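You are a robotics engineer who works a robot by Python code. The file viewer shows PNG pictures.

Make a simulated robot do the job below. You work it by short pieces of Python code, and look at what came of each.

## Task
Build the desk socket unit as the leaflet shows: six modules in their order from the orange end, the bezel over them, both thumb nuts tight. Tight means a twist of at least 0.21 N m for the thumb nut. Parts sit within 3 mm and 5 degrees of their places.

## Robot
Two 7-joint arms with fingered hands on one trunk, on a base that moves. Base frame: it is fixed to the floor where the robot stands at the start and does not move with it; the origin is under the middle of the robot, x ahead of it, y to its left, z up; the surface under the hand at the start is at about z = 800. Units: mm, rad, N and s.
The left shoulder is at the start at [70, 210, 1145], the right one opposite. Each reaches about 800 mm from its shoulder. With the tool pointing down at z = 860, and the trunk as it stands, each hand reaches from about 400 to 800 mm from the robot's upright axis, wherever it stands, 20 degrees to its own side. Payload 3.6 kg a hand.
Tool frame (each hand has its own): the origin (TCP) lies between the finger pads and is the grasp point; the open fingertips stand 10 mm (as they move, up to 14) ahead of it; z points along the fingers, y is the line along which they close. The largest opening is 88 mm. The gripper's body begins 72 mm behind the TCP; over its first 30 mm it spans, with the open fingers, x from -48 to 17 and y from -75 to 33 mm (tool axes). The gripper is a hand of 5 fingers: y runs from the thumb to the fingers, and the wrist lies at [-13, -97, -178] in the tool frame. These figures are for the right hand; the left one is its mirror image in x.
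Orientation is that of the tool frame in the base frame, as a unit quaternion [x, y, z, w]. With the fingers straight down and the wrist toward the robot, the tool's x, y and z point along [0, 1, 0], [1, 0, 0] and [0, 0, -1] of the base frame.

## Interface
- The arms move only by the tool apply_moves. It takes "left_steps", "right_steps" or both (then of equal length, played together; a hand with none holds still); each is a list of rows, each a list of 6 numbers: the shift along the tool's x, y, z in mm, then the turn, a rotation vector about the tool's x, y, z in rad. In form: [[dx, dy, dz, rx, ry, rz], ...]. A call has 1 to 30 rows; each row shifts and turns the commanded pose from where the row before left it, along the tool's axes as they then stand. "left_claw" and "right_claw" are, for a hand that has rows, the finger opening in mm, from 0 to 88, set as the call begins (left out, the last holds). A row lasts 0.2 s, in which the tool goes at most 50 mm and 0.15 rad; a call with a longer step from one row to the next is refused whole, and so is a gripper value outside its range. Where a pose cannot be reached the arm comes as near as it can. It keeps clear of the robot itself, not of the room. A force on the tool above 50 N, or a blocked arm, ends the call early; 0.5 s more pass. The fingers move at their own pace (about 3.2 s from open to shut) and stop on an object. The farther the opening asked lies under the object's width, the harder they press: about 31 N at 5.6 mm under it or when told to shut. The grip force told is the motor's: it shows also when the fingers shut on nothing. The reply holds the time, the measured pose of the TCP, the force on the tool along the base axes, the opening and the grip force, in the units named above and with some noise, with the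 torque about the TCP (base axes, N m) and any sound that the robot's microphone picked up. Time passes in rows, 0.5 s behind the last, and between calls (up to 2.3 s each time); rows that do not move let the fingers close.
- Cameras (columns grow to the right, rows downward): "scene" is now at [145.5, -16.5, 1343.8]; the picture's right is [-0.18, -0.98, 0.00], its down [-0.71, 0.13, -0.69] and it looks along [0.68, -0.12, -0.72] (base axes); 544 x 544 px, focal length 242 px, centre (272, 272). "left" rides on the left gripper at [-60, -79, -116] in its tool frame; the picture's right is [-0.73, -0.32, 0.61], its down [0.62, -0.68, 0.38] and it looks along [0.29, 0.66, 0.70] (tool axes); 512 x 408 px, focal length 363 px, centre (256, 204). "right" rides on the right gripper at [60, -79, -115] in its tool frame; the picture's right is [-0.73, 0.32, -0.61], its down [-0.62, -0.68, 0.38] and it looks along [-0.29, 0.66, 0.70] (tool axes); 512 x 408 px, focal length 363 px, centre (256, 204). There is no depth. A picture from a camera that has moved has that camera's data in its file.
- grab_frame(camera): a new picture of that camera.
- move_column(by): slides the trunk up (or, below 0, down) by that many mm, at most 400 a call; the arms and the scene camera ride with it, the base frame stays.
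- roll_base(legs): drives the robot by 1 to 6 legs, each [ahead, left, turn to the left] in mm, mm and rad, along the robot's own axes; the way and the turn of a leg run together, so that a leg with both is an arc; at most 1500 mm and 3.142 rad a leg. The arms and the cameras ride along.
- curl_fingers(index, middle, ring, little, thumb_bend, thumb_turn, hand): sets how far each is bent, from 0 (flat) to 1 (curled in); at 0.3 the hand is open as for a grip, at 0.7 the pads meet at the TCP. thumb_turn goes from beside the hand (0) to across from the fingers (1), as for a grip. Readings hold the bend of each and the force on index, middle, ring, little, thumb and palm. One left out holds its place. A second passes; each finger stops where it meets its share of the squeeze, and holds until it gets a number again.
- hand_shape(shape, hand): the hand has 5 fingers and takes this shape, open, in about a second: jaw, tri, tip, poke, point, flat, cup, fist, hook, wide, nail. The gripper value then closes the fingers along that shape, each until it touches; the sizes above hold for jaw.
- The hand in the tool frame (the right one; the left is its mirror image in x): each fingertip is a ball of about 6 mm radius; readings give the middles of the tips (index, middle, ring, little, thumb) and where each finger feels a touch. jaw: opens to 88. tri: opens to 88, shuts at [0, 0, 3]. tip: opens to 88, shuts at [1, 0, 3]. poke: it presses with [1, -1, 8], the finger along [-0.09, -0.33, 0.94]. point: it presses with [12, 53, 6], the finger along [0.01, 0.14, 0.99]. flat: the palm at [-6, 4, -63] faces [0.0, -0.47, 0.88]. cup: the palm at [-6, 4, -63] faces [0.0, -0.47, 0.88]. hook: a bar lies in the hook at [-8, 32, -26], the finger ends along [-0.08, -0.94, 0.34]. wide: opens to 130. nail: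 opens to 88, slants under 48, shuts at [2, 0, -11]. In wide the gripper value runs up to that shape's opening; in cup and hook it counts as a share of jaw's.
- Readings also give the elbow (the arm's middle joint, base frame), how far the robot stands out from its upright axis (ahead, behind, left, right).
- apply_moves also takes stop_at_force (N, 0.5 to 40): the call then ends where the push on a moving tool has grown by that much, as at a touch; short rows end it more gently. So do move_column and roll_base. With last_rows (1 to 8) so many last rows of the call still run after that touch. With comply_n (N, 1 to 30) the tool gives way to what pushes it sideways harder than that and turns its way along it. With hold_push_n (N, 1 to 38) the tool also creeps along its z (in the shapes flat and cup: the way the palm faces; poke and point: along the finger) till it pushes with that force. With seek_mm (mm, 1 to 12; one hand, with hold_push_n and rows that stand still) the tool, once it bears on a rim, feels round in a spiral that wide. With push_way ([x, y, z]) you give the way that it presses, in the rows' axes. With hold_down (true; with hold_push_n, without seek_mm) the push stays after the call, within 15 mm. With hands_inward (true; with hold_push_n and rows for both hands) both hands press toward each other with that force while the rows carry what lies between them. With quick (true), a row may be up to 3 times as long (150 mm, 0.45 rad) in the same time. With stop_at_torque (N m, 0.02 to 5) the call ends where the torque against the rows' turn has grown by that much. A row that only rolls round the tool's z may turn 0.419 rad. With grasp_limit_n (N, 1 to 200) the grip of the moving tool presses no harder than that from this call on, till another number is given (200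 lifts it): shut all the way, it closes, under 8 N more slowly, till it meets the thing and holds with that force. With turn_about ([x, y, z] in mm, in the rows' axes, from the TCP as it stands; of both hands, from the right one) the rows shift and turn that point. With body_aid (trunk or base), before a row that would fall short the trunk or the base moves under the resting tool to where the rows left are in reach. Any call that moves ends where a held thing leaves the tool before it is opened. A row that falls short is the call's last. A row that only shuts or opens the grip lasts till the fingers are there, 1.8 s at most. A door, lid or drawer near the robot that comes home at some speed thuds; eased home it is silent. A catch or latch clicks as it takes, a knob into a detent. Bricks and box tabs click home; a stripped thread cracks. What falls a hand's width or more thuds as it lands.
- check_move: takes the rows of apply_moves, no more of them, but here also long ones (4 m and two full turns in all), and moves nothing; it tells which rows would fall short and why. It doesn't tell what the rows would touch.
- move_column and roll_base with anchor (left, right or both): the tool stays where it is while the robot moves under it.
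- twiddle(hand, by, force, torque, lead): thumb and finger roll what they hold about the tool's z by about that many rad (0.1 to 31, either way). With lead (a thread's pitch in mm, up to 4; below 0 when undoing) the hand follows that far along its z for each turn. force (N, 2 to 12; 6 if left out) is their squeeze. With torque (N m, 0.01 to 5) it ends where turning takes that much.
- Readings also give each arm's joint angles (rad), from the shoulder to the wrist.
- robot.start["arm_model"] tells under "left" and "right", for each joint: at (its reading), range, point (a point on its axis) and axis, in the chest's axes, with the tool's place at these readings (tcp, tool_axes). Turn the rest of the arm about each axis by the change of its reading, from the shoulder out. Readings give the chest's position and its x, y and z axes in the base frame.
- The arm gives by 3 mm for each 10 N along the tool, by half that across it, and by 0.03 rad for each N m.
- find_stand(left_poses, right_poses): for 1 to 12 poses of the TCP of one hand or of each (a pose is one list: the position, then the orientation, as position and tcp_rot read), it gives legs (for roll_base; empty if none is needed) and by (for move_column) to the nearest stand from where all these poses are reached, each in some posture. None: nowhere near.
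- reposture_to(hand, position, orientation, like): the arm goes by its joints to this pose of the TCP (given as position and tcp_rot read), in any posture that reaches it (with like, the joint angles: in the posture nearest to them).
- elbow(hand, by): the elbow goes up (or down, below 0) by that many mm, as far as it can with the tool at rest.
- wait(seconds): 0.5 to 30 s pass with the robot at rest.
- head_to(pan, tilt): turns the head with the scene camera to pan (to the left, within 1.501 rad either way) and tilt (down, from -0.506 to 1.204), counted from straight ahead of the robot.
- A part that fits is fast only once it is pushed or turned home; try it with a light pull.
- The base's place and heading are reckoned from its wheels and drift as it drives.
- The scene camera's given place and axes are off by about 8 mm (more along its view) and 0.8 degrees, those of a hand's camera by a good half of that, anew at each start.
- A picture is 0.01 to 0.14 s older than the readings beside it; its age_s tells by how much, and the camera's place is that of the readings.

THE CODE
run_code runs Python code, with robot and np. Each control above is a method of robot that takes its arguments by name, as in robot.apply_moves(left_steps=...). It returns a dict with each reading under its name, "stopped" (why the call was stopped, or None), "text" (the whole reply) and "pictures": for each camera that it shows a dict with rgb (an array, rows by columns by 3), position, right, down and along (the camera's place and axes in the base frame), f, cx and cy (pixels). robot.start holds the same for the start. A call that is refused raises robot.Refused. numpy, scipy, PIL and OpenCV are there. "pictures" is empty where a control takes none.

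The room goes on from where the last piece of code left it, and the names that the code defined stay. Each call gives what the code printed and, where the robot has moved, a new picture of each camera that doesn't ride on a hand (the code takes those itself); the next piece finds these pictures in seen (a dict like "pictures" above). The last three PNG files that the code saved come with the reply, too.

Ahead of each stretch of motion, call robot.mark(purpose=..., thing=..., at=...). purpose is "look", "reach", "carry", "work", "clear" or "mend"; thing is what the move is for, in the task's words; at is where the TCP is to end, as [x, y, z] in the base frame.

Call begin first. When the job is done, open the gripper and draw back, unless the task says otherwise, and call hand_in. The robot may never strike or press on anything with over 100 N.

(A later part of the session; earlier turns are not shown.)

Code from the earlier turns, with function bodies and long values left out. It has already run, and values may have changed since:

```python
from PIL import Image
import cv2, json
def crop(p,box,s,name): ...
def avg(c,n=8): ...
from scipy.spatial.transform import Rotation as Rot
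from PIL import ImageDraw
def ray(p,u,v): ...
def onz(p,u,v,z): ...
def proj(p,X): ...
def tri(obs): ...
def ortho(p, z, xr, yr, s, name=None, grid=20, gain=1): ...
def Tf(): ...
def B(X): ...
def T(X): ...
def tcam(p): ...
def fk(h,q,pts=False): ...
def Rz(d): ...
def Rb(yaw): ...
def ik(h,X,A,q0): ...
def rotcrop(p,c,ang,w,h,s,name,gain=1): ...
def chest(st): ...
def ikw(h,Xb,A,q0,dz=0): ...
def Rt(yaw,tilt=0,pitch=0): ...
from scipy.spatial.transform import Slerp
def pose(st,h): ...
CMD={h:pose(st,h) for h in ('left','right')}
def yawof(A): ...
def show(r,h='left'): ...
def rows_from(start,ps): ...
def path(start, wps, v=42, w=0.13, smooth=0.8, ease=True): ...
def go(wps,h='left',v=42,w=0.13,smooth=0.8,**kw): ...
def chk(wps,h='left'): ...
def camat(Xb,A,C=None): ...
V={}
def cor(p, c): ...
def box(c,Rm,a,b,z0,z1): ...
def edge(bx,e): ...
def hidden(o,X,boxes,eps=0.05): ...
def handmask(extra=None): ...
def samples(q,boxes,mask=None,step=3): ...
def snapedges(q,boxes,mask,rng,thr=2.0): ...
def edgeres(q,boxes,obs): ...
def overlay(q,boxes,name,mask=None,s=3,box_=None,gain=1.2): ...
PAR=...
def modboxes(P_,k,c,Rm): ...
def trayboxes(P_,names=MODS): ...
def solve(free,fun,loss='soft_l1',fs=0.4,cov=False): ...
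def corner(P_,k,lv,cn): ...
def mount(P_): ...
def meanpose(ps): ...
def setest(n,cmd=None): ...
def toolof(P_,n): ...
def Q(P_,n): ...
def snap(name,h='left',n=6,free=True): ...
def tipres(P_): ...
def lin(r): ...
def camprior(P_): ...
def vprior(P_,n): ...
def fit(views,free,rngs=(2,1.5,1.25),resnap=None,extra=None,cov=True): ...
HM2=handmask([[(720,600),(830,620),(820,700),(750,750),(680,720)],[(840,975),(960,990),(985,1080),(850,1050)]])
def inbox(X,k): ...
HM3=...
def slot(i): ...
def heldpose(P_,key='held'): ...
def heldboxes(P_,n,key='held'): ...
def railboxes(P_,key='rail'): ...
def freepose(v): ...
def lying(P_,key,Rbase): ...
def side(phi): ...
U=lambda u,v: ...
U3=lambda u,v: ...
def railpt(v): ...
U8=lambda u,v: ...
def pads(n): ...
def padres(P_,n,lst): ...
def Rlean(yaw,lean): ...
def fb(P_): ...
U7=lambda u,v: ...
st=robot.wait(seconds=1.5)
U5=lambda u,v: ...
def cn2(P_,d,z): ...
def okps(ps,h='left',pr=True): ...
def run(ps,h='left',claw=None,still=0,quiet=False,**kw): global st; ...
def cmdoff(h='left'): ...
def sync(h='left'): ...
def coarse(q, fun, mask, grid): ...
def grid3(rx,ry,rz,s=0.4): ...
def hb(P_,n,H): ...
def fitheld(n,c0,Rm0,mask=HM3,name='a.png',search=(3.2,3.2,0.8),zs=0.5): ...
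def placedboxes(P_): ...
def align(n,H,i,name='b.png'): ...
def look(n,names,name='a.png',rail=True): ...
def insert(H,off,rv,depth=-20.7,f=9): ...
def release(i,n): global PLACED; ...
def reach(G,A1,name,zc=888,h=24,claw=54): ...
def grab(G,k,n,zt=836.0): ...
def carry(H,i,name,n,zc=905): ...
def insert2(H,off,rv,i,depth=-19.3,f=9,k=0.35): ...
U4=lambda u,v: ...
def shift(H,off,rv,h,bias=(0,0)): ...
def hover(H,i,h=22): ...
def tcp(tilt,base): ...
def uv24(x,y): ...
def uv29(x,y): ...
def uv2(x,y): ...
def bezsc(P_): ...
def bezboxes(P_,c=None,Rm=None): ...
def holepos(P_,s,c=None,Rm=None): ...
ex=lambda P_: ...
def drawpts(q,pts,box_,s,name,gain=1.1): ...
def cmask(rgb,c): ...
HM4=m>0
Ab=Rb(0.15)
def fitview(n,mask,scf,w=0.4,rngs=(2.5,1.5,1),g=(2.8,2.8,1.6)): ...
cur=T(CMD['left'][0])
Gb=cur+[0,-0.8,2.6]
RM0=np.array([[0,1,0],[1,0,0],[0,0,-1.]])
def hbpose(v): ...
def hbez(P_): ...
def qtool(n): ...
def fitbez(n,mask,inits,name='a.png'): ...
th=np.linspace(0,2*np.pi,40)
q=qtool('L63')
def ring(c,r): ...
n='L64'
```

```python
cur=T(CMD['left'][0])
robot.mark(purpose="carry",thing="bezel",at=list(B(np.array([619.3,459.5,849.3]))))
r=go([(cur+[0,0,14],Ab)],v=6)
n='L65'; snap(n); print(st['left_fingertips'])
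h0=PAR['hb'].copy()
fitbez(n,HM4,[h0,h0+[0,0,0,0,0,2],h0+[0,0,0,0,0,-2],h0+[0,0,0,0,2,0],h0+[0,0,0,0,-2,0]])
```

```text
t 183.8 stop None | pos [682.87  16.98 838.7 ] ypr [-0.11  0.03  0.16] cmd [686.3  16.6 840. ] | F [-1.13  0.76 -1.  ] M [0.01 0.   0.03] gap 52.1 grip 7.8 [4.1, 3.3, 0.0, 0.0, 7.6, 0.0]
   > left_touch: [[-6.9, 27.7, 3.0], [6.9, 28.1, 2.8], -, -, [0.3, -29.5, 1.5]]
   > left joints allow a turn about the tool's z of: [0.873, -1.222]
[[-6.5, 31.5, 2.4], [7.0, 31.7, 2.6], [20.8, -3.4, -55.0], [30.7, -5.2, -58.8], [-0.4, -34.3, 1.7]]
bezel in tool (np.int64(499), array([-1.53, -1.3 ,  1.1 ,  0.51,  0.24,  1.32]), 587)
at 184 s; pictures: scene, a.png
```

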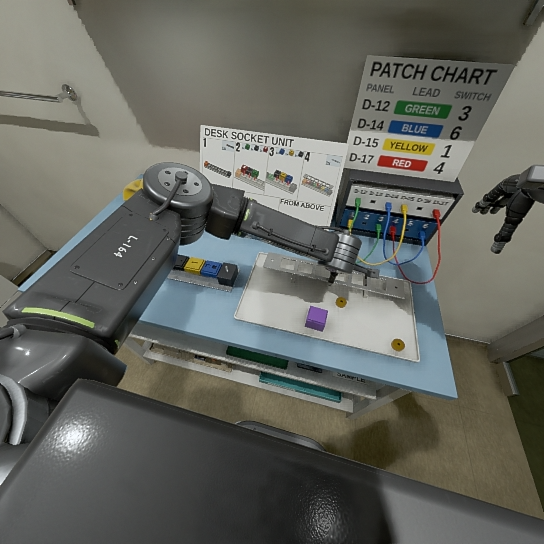

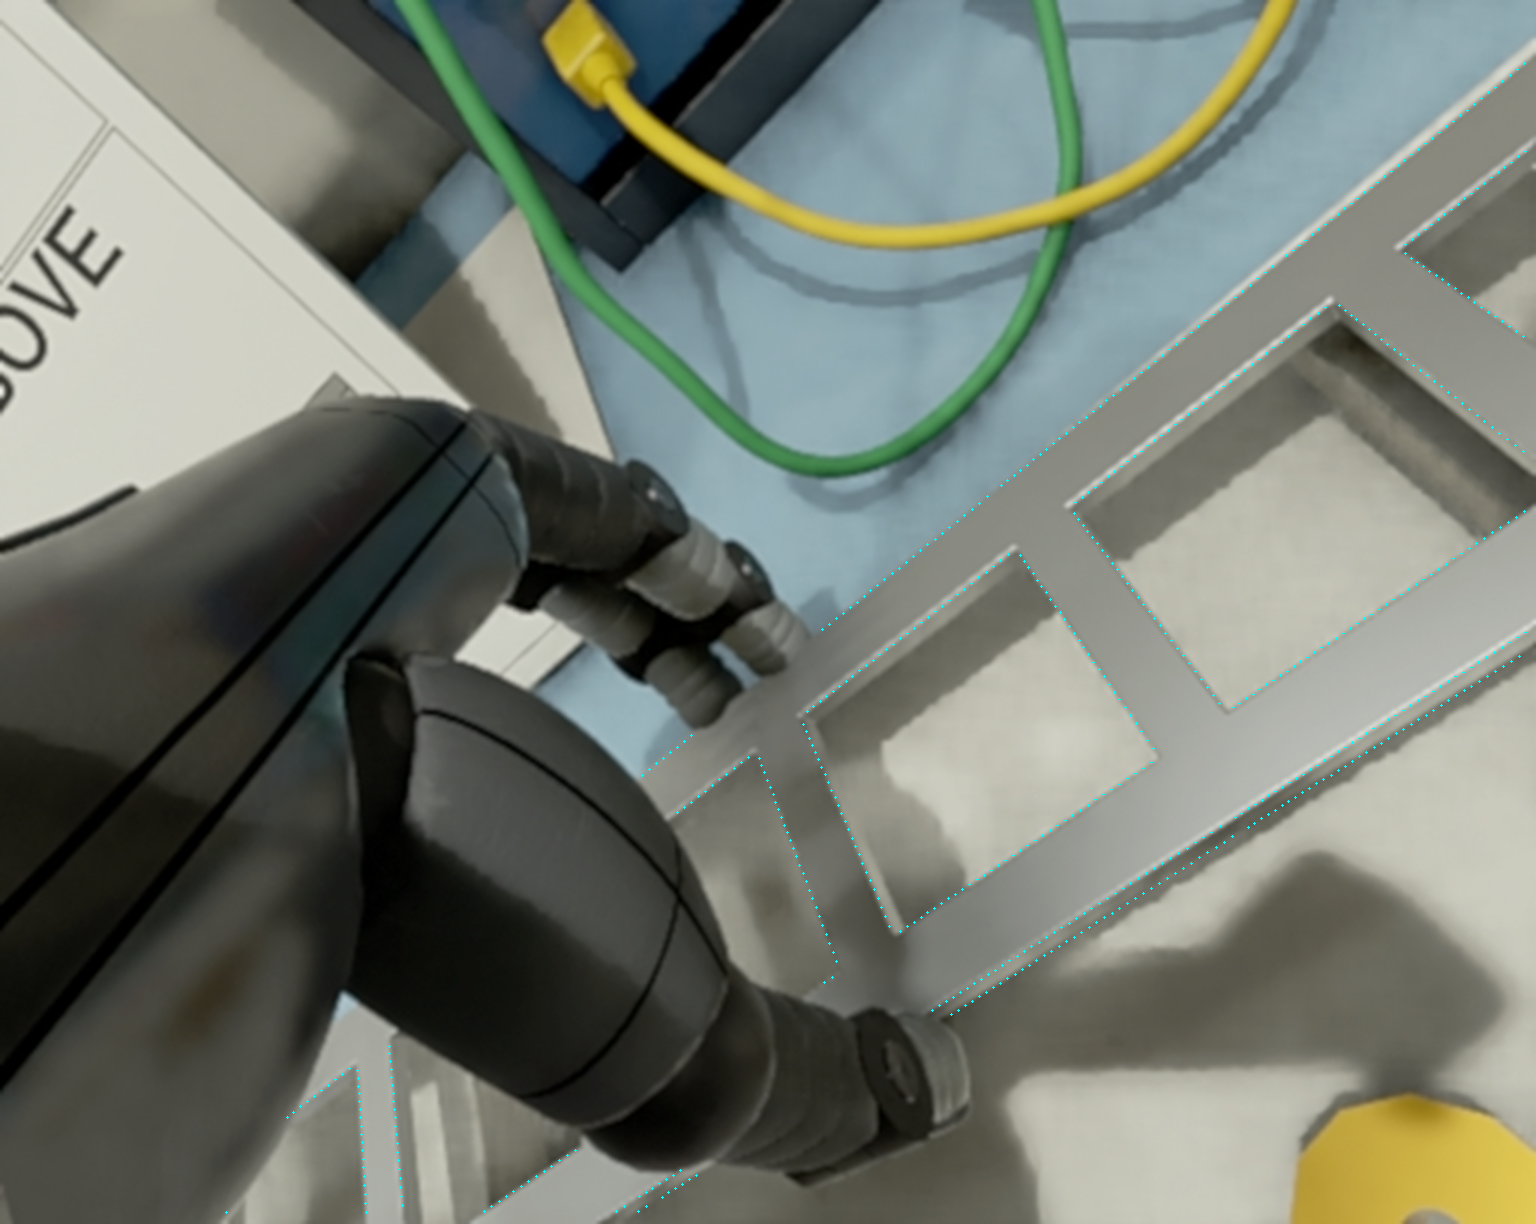

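```python
SG=np.array([617.9,291.6,844.1]); SO=np.array([617.7,625.0,844.1])
def studpts(S,h=18,r=3,ch=1.5):
    t=np.linspace(0,2*np.pi,24); c=np.c_[np.cos(t),np.sin(t),0*t]
    return [(S+r*c,(255,0,0)),(S+r*c+[0,0,h-ch],(0,255,0)),(S+(r-ch)*c+[0,0,h],(0,255,255))]
def sheet(S,names,name,hw=28,s=6,cols=4,pts=None,dz=9):
    ims=[]
    for n in names:
        q=Q(PAR,n); u=proj(q,S+[0,0,dz])
        if (S-q['position'])@q['along']<20 or not(5<u[0]<507 and 5<u[1]<403) or (HM2&HM3)[int(u[1]),int(u[0])]: continue
        bx=(int(u[0])-hw,int(u[1])-hw,int(u[0])+hw,int(u[1])+hw); im=drawpts(q,pts if pts is not None else studpts(S),bx,s,None); ImageDraw.Draw(im).text((3,3),n+str(bx[:2]),fill=(255,255,0)); ims.append(im)
    if not ims: print('none'); return
    w=ims[0].width; W=Image.new('RGB',(w*cols,w*((len(ims)+cols-1)//cols)))
    for i,im in enumerate(ims): W.paste(im,((i%cols)*w,(i//cols)*w))
    W.save(name)
sheet(SG,['L1','L7','L24','L25','L29','L30','L52','L53','L41','L45','L51','L54','L55','L57','L58','L59'],'a.png')
sheet(SO,[n for n in V if 'd'+n in PAR],'b.png')
```

```text
at 184 s; pictures: a.png, b.png
```

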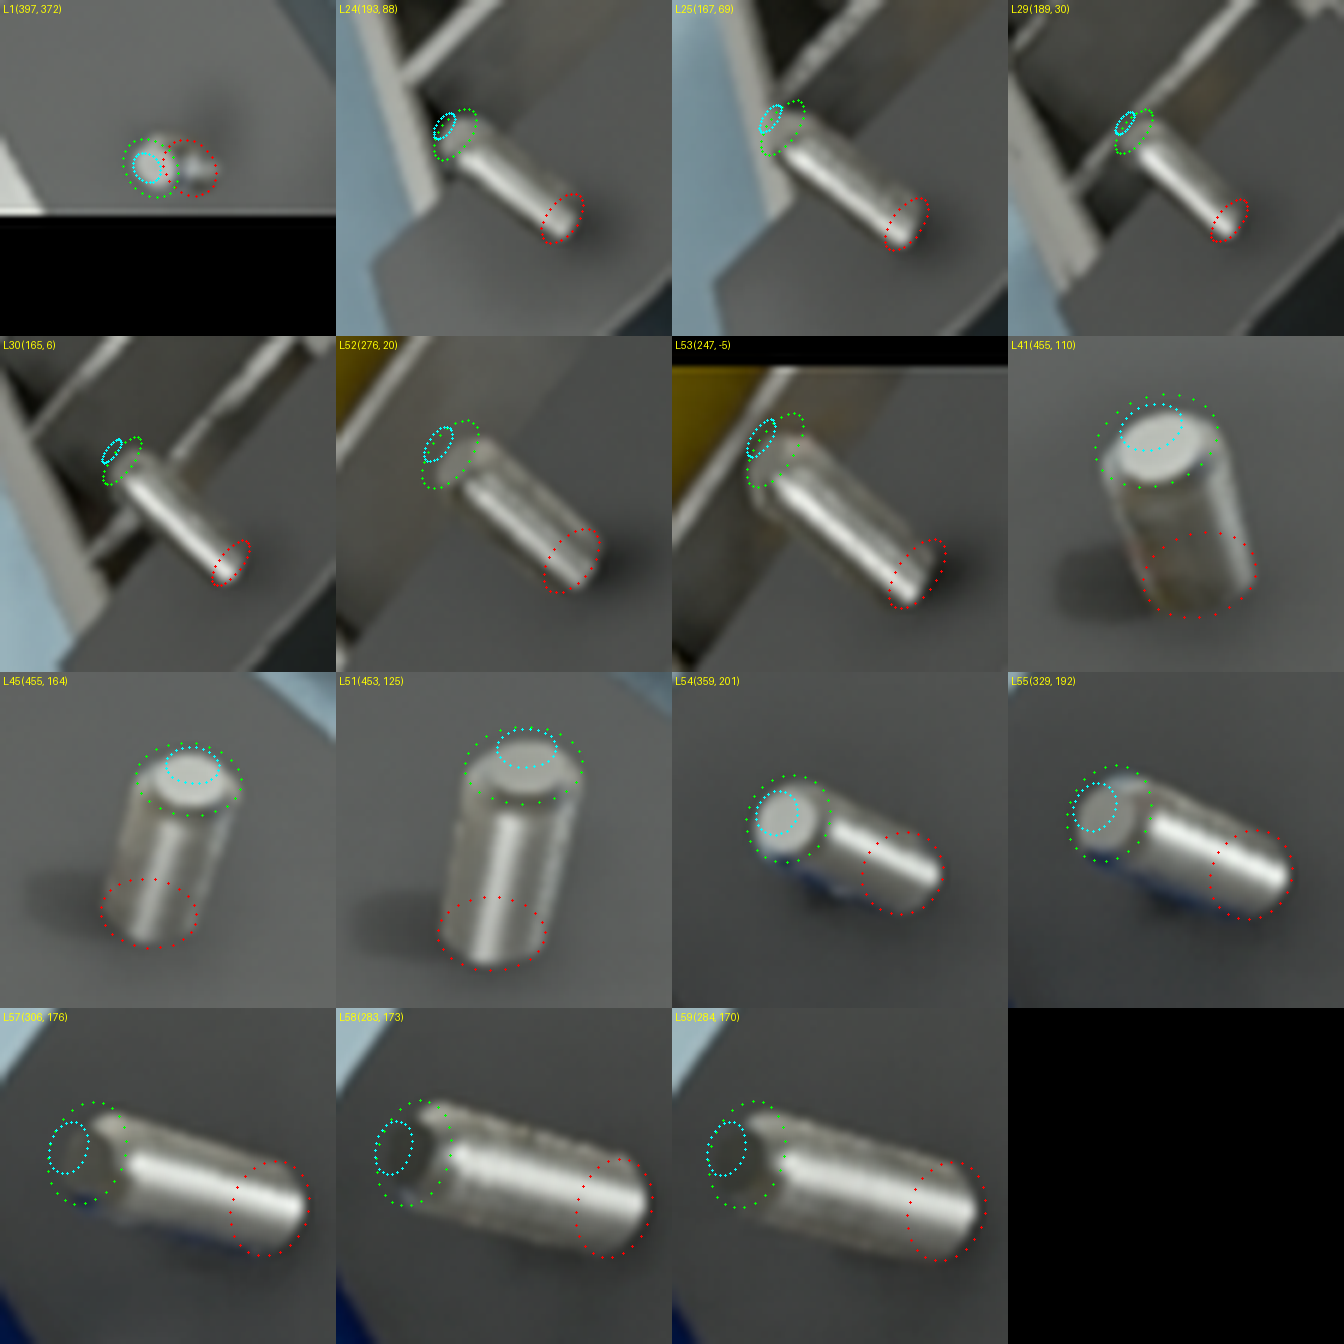

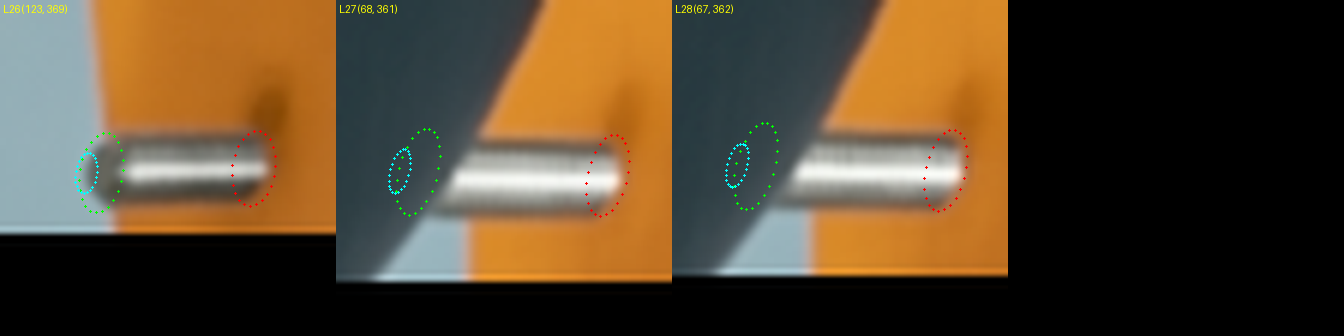

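```python
SG=np.array([617.8,291.6,844.1]); SO=np.array([617.75,625.2,844.1]); BC=(SG+SO)/2
c,Rm=hbpose(PAR['hb']); At=Rz(0.01)@Rm.T; A1=Tf()@At
Xh=BC+[0,0,4.5]-At@c; print(Xh,yawof(A1))
cur=T(CMD['left'][0]); sl=Slerp([0,1],Rot.from_matrix([Ab,A1])); u=(Xh-cur)*[1,1,0]; u/=np.linalg.norm(u)
p1=cur+u*32; p1[2]=888; p2=Xh-u*40; p2[2]=890
wps=[(cur+[0,0,22],Ab),(p1,sl(0.07).as_matrix()),(p2,sl(0.93).as_matrix()),(Xh+[0,0,31],A1),(Xh+[0,0,24],A1)]
def path2(start,wps,N,smooth=18):
    # smooth speed profile over N rows
    Xs=np.array([start[0]]+[B(p) for p,_ in wps]); Rs=Rot.from_matrix([start[1]]+[a for _,a in wps])
    t=np.r_[0,np.cumsum([max(np.linalg.norm(Xs[i+1]-Xs[i]),(Rs[i].inv()*Rs[i+1]).magnitude()*320) for i in range(len(wps))])]; Lt=t[-1]; sl=Slerp(t,Rs)
    wt=np.minimum(np.sin(np.pi*(np.arange(N)+.5)/N),0.8); s=np.cumsum(wt)/wt.sum()*Lt; s[-1]=Lt; out=[]
    for u in s:
        hw=min(smooth,u,Lt-u); us=np.clip(u+np.linspace(-hw,hw,15),0,Lt)
        out.append((np.array([np.interp(us,t,Xs[:,k]).mean() for k in range(3)]),sl(us).mean().as_matrix()))
    return out
ps=path2(CMD['left'],wps,20)
print(np.array([T(p) for p,_ in ps]))
r=run(ps)
n='L66'; snap(n); print(st['left_fingertips'])
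h0=PAR['hb'].copy()
fitbez(n,HM4,[h0,h0+[0,0,0,0,0,2],h0+[0,0,0,0,0,-2],h0+[0,0,0,0,2,0],h0+[0,0,0,0,-2,0]])
```

```text
[619.03 459.97 849.71] [ 1.33 -0.5  -0.24]
[[686.3   16.6  843.28]
 [686.25  16.94 852.89]
 [685.25  23.51 865.75]
 [682.91  38.94 879.86]
 [679.26  63.01 887.93]
 [674.49  94.42 888.25]
 [669.47 127.52 888.43]
 [664.45 160.63 888.6 ]
 [659.43 193.73 888.78]
 [654.4  226.83 888.96]
 [649.38 259.94 889.14]
 [644.36 293.04 889.32]
 [639.34 326.14 889.49]
 [634.31 359.24 889.67]
 [629.54 390.71 889.84]
 [625.48 417.49 889.18]
 [622.26 438.71 885.7 ]
 [620.08 453.06 881.21]
 [619.03 459.97 876.99]
 [619.03 459.97 873.71]]
t 189.1 stop None | pos [619.82 459.5  873.8 ] ypr [ 0.88 -0.35 -0.11] cmd [619.03 459.97 873.71] | F [-0.21 -0.29 -1.6 ] M [ 0.01 -0.01 -0.04] gap 52.4 grip 8.0 [4.0, 3.2, 0.0, 0.0, 7.2, 0.1]
   > left_touch: [[-7.5, 27.8, 2.3], [7.3, 28.4, 2.4], -, -, [0.1, -30.6, 1.9]]
   > left joints allow a turn about the tool's z of: [1.92, -1.571]
[[-6.5, 31.5, 2.4], [7.0, 31.7, 2.6], [20.8, -3.4, -55.0], [30.7, -5.2, -58.8], [-0.4, -34.3, 1.7]]
bezel in tool (np.int64(482), array([-1.61, -1.25,  1.28,  0.35,  1.06,  1.26]), 632)
at 189 s; pictures: scene, a.png
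```

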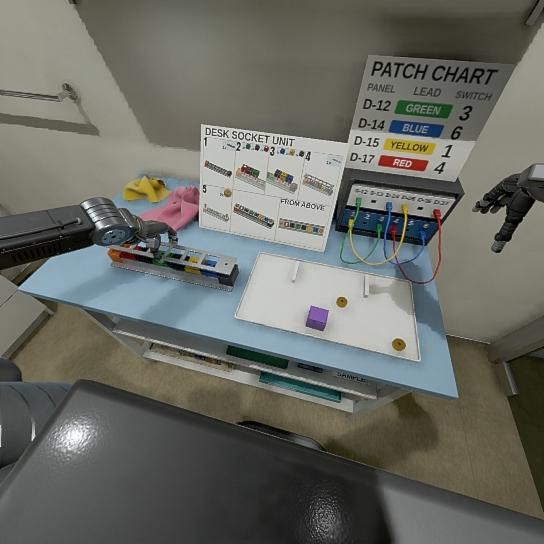

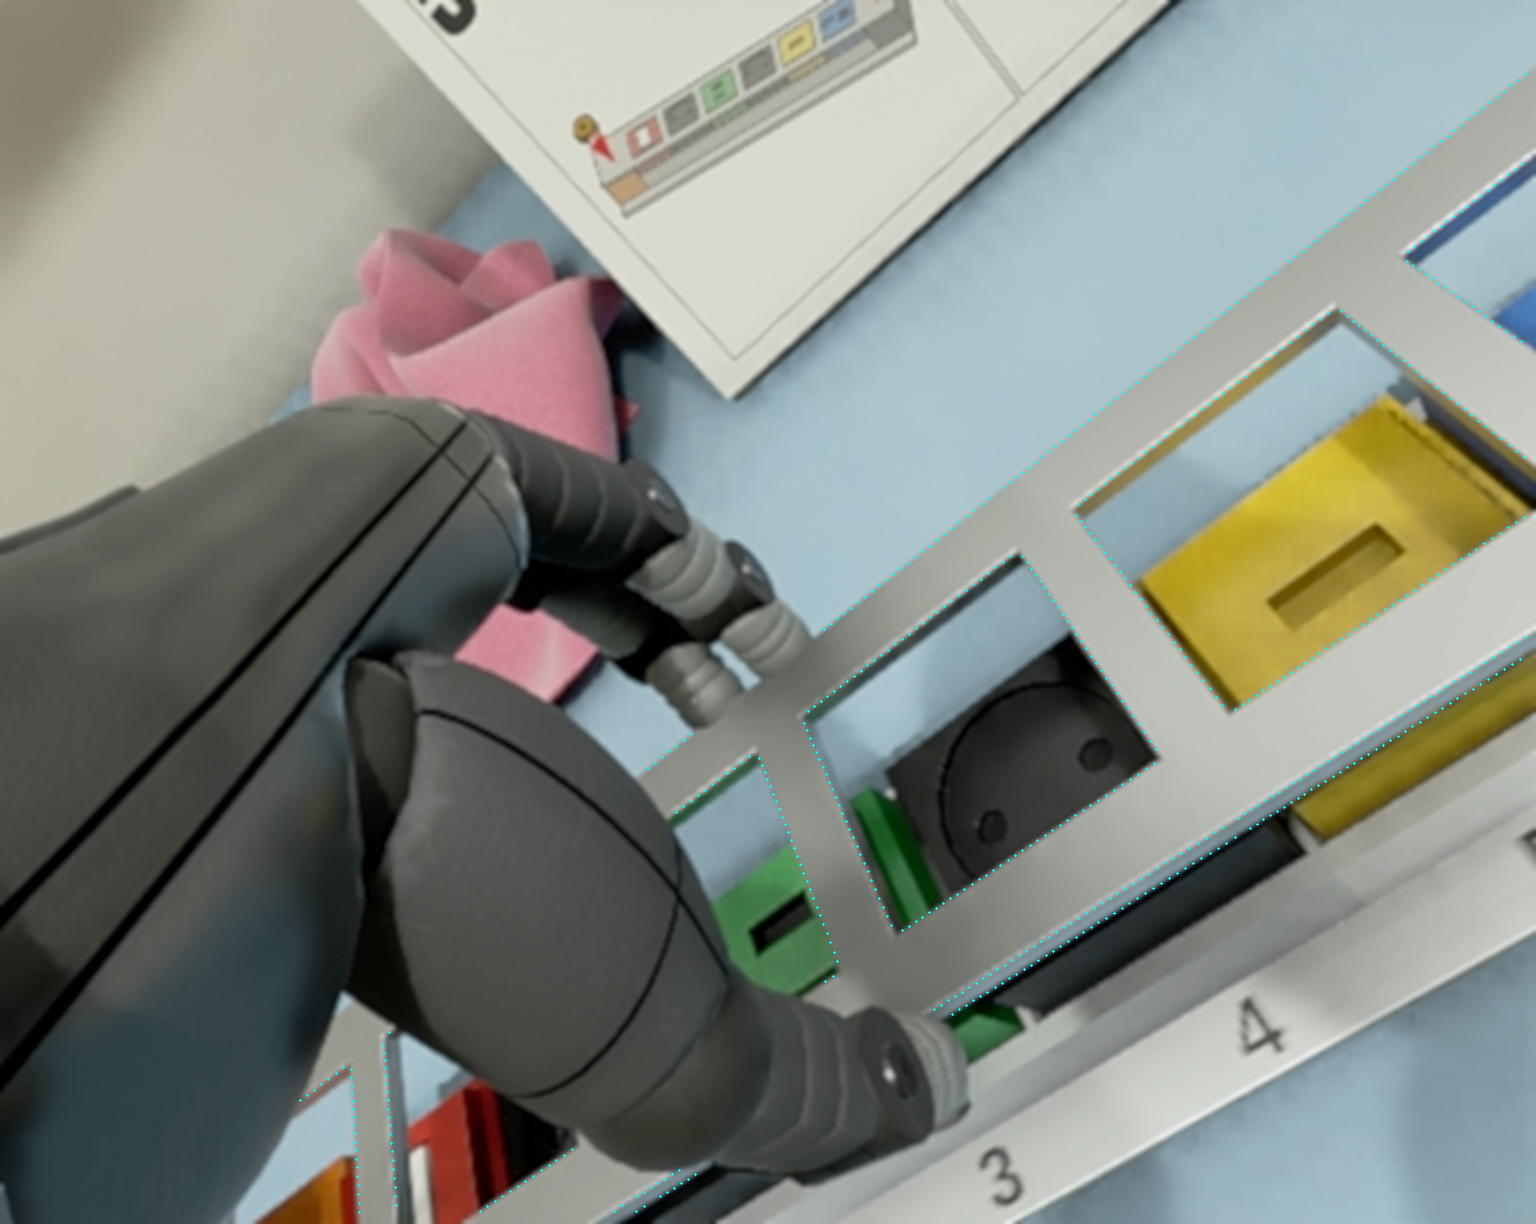

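```python
def bezmask(n,dil=2):
    q=qtool(n); c,Rm=hbpose(PAR['hb']); w,l,t,ww,wl,pit,hh=PAR['bdim']
    U,Vv=np.meshgrid(np.arange(512)+.5,np.arange(408)+.5)
    d=q['along']+((U-q['cx'])/q['f'])[...,None]*q['right']+((Vv-q['cy'])/q['f'])[...,None]*q['down']
    o=(q['position']-c)@Rm; d=d@Rm; M=np.zeros(U.shape,bool)
    for z in np.linspace(0,-t,5):
        s=(z-o[2])/d[...,2]; P_=o+s[...,None]*d; x,y=P_[...,0],P_[...,1]
        ins=(s>0)&(abs(x)<w/2)&(abs(y)<l/2); win=(abs(x)<ww/2)&(abs(y)<3*pit)&(abs((y%pit)-pit/2)<wl/2)
        M|=ins&~win
    return cv2.dilate(M.astype(np.uint8),np.ones((2*dil+1,2*dil+1),np.uint8))>0
PAR['rdim'][0]=48.87; PAR['rail'][1]=458.4
def rsc(P_):
    o=dict(railboxes(P_)); 
    for k in list(o):
        if k.startswith('pk'): o[k]=dict(o[k],edges=[])
    o.update(placedboxes(P_)); return o
def report(n):
    X,A=toolof(PAR,n); c,Rm=hbpose(PAR['hb']); cb=X+A@c; Rbz=A@Rm
    hl=cb+Rbz@[0,166.8,-4.5]; hr=cb+Rbz@[0,-166.8,-4.5]
    print('tool',X,yawof(Tf()@A)); print('left hole - stud base',hl-SO,' right hole - stud base',hr-SG,'turn needed',np.degrees(Rot.from_matrix(Rz(0.01)@Rbz.T).as_rotvec()))
    return hl-SO,hr-SG,Rot.from_matrix(Rz(0.01)@Rbz.T).as_rotvec()
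n='L66'; report(n)
MK=bezmask(n)|HM4
fitview(n,MK,rsc,w=0.6,rngs=(2,1.5,1)); report(n)
overlay(Q(PAR,n),rsc(PAR),'a.png',MK,3)
```

```text
tool [619.79 459.77 874.12] [ 0.97 -0.37 -0.17]
left hole - stud base [ 1.66 -0.22 26.85]  right hole - stud base [-0.06 -0.18 21.63] turn needed [-0.9   0.01  0.3 ]
dL66 [ 0.46  0.18 -1.48  3.89 -4.81 -1.73] +- [0.1  0.06 0.1  1.02 2.86 0.66]
n 477 median 0.2587557798709058 rms 0.5444940472735397
tool [620.25 459.95 872.65] [ 0.87 -0.65  0.05]
left hole - stud base [ 2.42 -0.03 26.01]  right hole - stud base [ 0.15  0.04 19.49] turn needed [-1.12  0.29  0.39]
at 189 s; pictures: a.png
```

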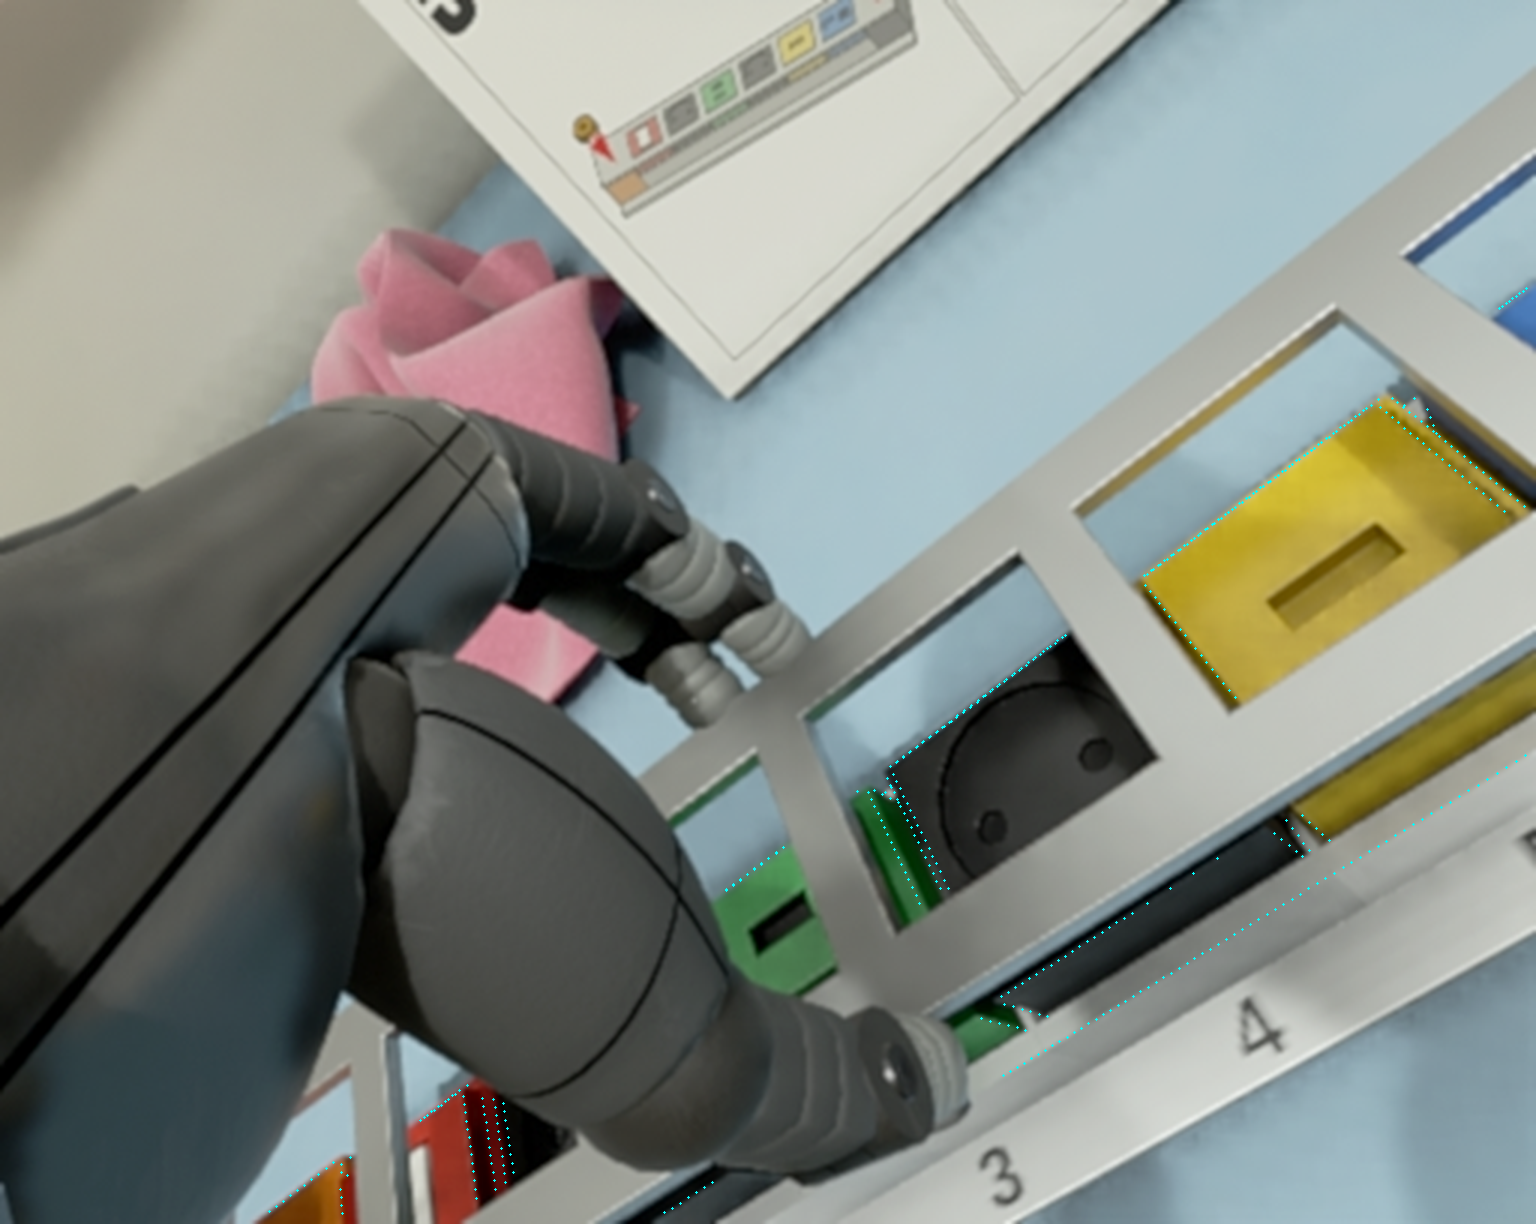

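```python
def bstep(d,rv_deg,n,v=3,**kw):
    cur=T(CMD['left'][0]); A=Tf()@Rot.from_rotvec(np.radians(rv_deg)).as_matrix()@Tf().T@CMD['left'][1]
    r=go([(cur+d,A)],v=v,**kw); return blook(n)
def blook(n):
    global MK
    snap(n); print(st['left_fingertips']); h0=PAR['hb'].copy()
    fitbez(n,HM4,[h0,h0+[0,0,0,0,0,1.5],h0+[0,0,0,0,0,-1.5],h0+[0,0,0,0,1.5,0],h0+[0,0,0,0,-1.5,0]],None)
    report(n); MK=bezmask(n)|HM4
    fitview(n,MK,rsc,w=0.6,rngs=(2,1.5,1)); o=report(n)
    overlay(Q(PAR,n),rsc(PAR),'a.png',MK,3); return o
bstep(np.array([-1.0,0,-2.5]),[0,0,0.38],'L67')
```

```text
t 190.0 stop None | pos [619.09 459.45 871.9 ] ypr [ 1.29 -0.67 -0.05] cmd [618.03 459.97 871.21] | F [ 0.38 -0.18 -1.4 ] M [-0.04 -0.01 -0.03] gap 53.7 grip 8.1 [4.1, 3.5, 0.0, 0.2, 7.5, 0.0]
   > left_touch: [[-7.3, 27.9, 2.8], [8.1, 27.4, 3.2], -, -, [0.0, -30.0, 3.3]]
   > left joints allow a turn about the tool's z of: [1.92, -1.571]
[[-7.9, 32.5, 3.2], [8.0, 31.7, 2.9], [20.8, -3.4, -55.0], [30.7, -5.2, -58.8], [-0.2, -34.3, 2.8]]
bezel in tool (np.int64(488), array([-1.35, -1.35,  1.63, -0.1 ,  1.99,  1.49]), 640)
tool [618.92 459.67 871.75] [ 1.4  -0.65 -0.13]
left hole - stud base [ 0.14 -0.06 26.97]  right hole - stud base [-0.32  0.12 16.04] turn needed [-1.88  0.72  0.09]
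dL67 [ 0.86  0.76 -1.32  1.65 -1.38 -1.81] +- [0.09 0.05 0.09 0.93 2.44 0.68]
n 466 median 0.2052635562462236 rms 0.4494555429458439
tool [619.78 460.43 870.43] [ 1.29 -0.73 -0.03]
left hole - stud base [ 1.3   0.71 25.92]  right hole - stud base [ 0.25  0.9  14.44] turn needed [-1.97  0.8   0.2 ]
at 190 s; pictures: scene, a.png
```

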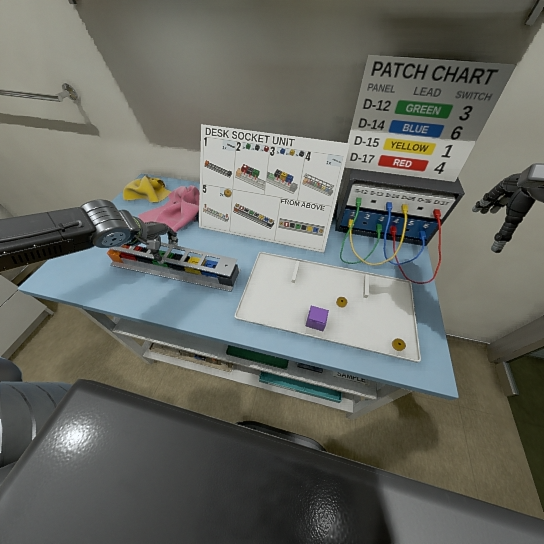

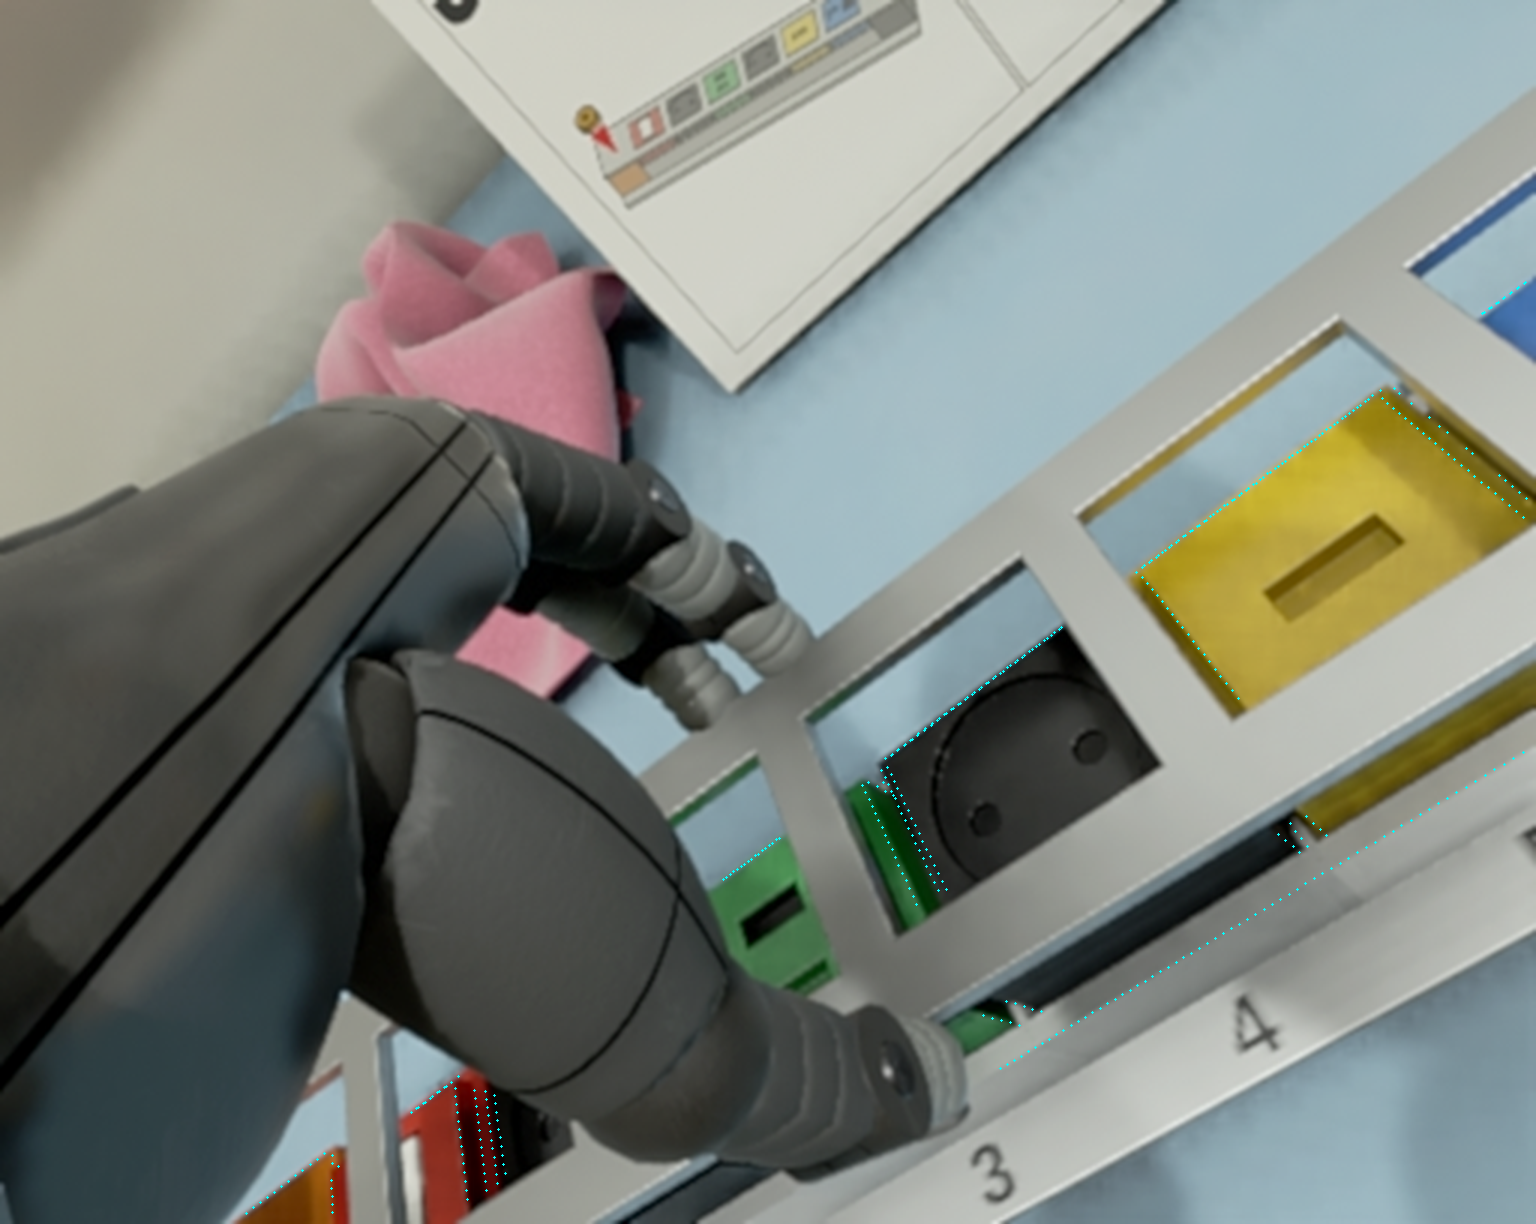

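```python
bstep(np.array([-0.55,-0.5,-7.7]),[-1.5,0.6,0.15],'L68',v=2.5,stop_at_force=4)
sq=cor(avg('scene',8),PAR['scam']); crop(sq,(95,220,255,305),8,'b.png')
```

```text
t 191.6 stop None | pos [618.77 459.76 865.3 ] ypr [ 1.45 -0.03 -1.72] cmd [617.48 459.47 863.51] | F [ 0.53  0.3  -1.1 ] M [-0.02  0.02  0.03] gap 53.8 grip 7.6 [4.0, 3.5, 0.0, 0.0, 7.5, 0.0]
   > left_touch: [[-8.5, 28.0, 2.6], [7.7, 28.0, 2.6], -, -, [0.4, -30.0, 3.1]]
   > left joints allow a turn about the tool's z of: [0.349, -1.745]
[[-7.9, 32.5, 3.2], [8.0, 31.7, 2.9], [20.8, -3.4, -55.0], [30.7, -5.2, -58.8], [-0.2, -34.3, 2.8]]
bezel in tool (np.int64(487), array([-1.34, -1.32,  1.64, -0.11,  2.27,  1.41]), 643)
tool [618.6  459.58 864.56] [ 1.52 -0.   -1.75]
left hole - stud base [-0.75 -0.22 15.86]  right hole - stud base [-0.16 -0.21 12.87] turn needed [-0.51  0.13 -0.1 ]
dL68 [ 0.08  0.08 -2.04  0.54 -0.55 -0.97] +- [0.08 0.07 0.1  1.16 2.38 0.89]
n 431 median 0.10746272366159912 rms 0.30259929365833005
tool [618.68 459.65 862.52] [ 1.46 -0.04 -1.72]
left hole - stud base [-0.5  -0.14 13.91]  right hole - stud base [-0.24 -0.12 10.74] turn needed [-0.54  0.16 -0.04]
at 192 s; pictures: scene, a.png, b.png
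```

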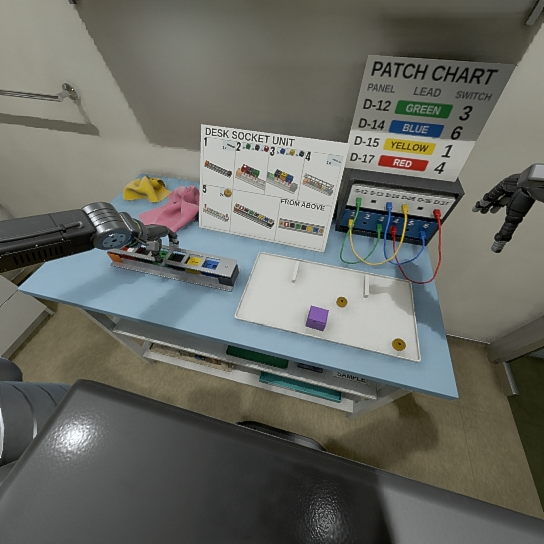

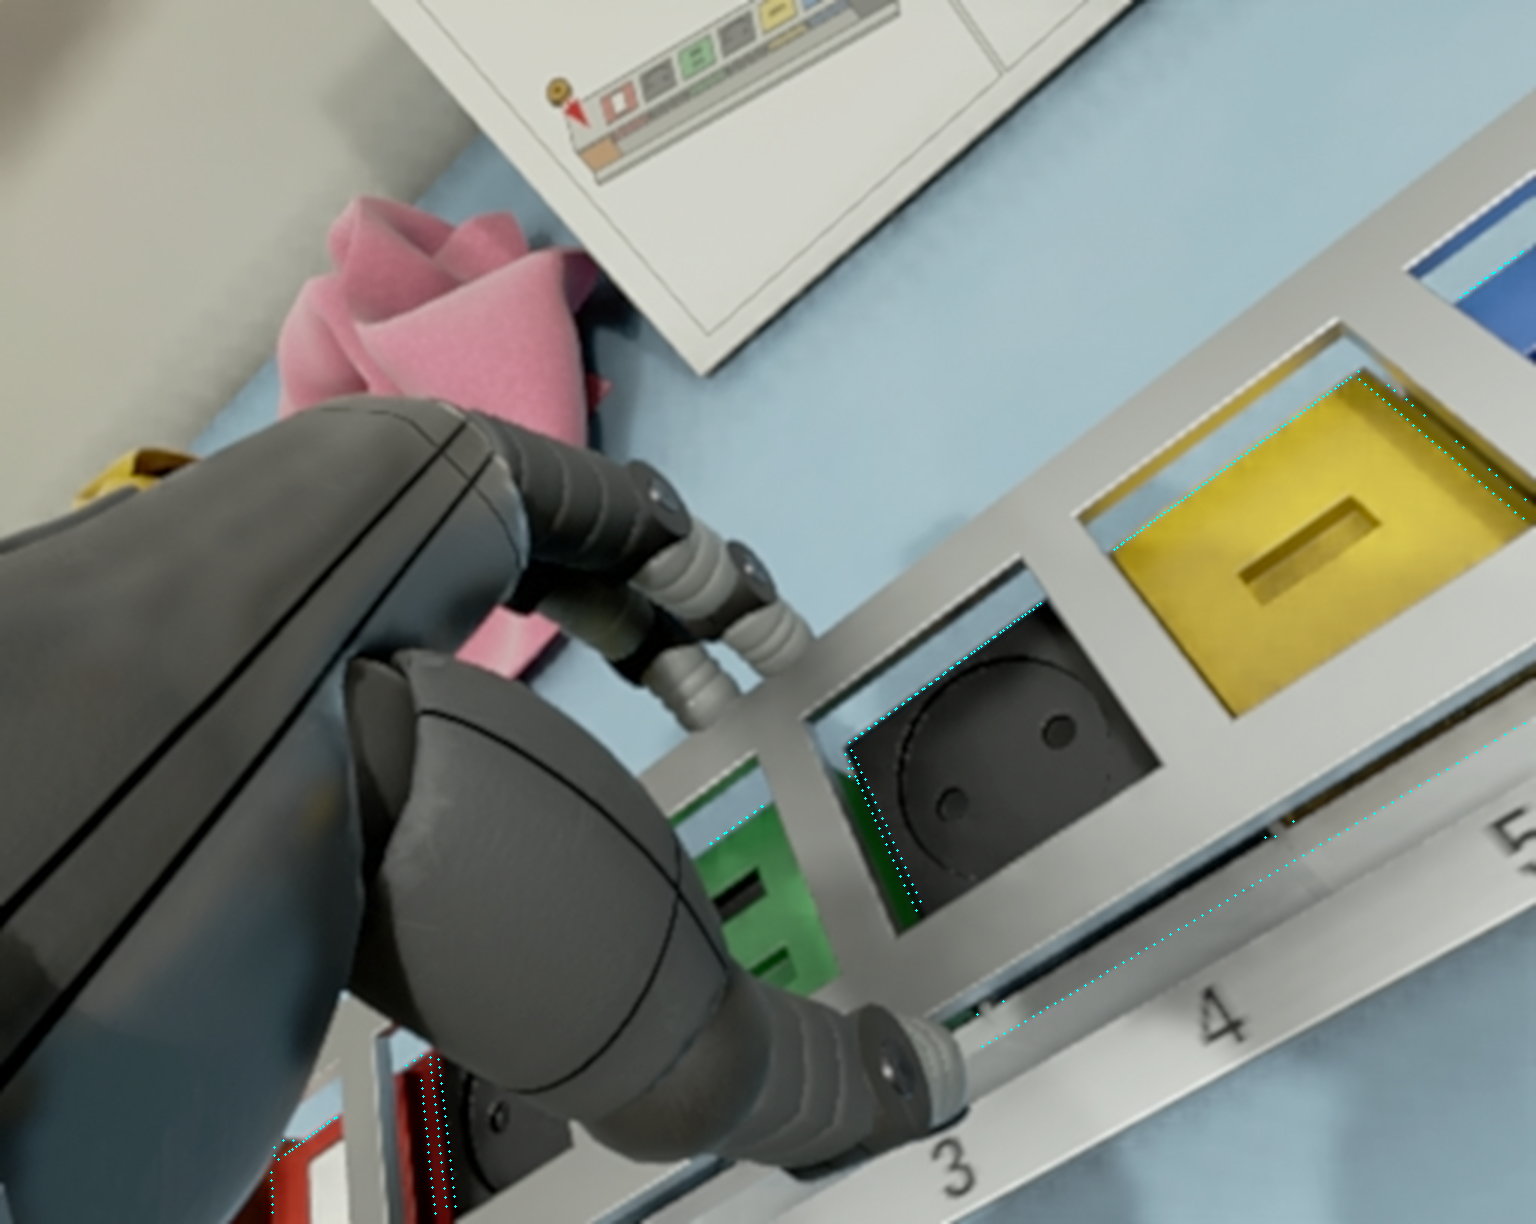

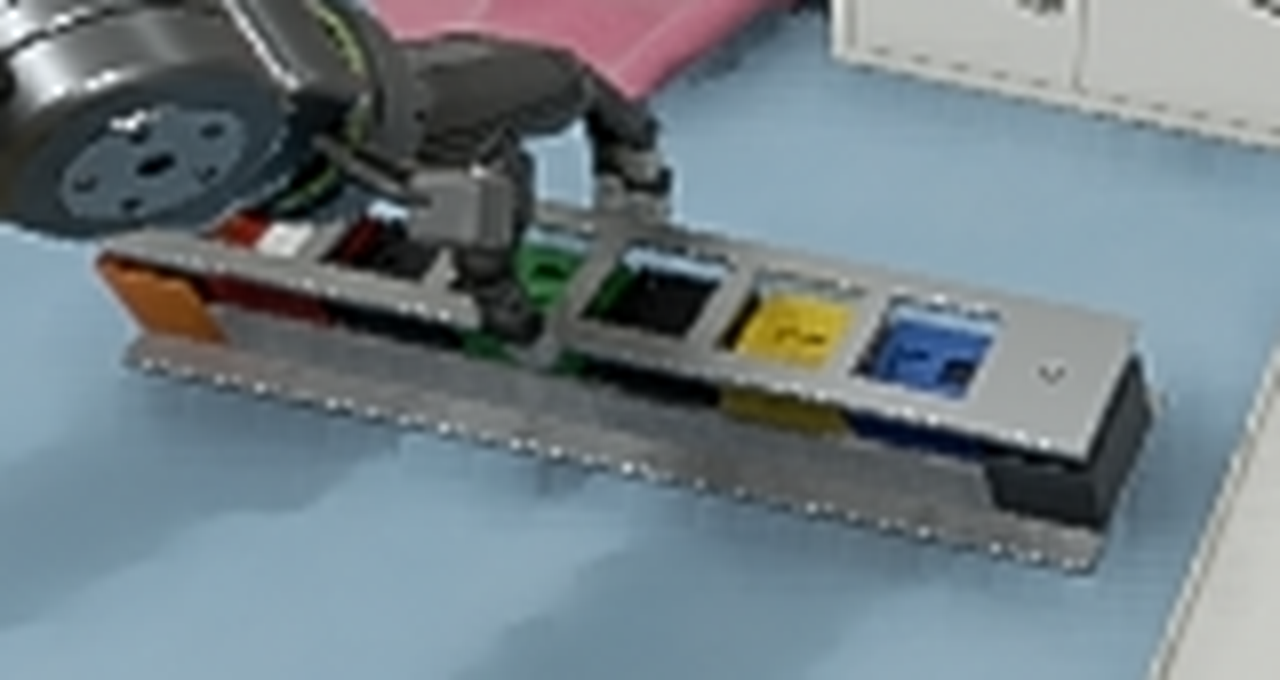

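```python
bstep(np.array([0.3,0.1,-12.6]),[-0.5,0.1,0],'L69',v=2.5,stop_at_force=3.5)
sq=cor(avg('scene',8),PAR['scam']); crop(sq,(95,220,255,305),8,'b.png')
```

```text
t 193.3 stop None | pos [618.53 460.42 850.6 ] ypr [ 1.35  0.05 -2.23] cmd [617.78 459.57 850.91] | F [ 0.69 -1.03 -1.4 ] M [ 0.02 -0.03  0.05] gap 54.1 grip 8.0 [4.4, 3.4, 0.0, 0.0, 7.5, 0.0]
   > left_touch: [[-7.8, 27.6, 4.1], [7.2, 28.6, 3.6], -, -, [-0.7, -29.5, 3.4]]
   > left joints allow a turn about the tool's z of: [0.175, -1.92]
[[-8.3, 31.7, 3.5], [6.9, 32.7, 3.1], [20.8, -3.4, -55.0], [30.7, -5.2, -58.8], [-0.2, -34.3, 2.8]]
bezel in tool (np.int64(558), array([-1.73, -1.1 ,  1.51, -0.11,  2.14,  1.44]), 649)
tool [618.68 460.09 850.61] [ 1.5   0.06 -2.24]
left hole - stud base [-0.3  -0.13  0.26]  right hole - stud base [ 0.02 -0.13  0.88] turn needed [ 0.11  0.09 -0.05]
dL69 [-0.76 -0.   -0.24 -0.33  0.09  0.99] +- [0.26 0.75 0.73 2.4  2.5  1.3 ]
n 154 median 0.08039014024065427 rms 0.23462300286486362
tool [617.92 460.09 850.37] [ 1.56  0.06 -2.26]
left hole - stud base [-1.22 -0.14 -0.04]  right hole - stud base [-0.57 -0.14  0.7 ] turn needed [ 0.13  0.08 -0.11]
at 193 s; pictures: scene, a.png, b.png
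```

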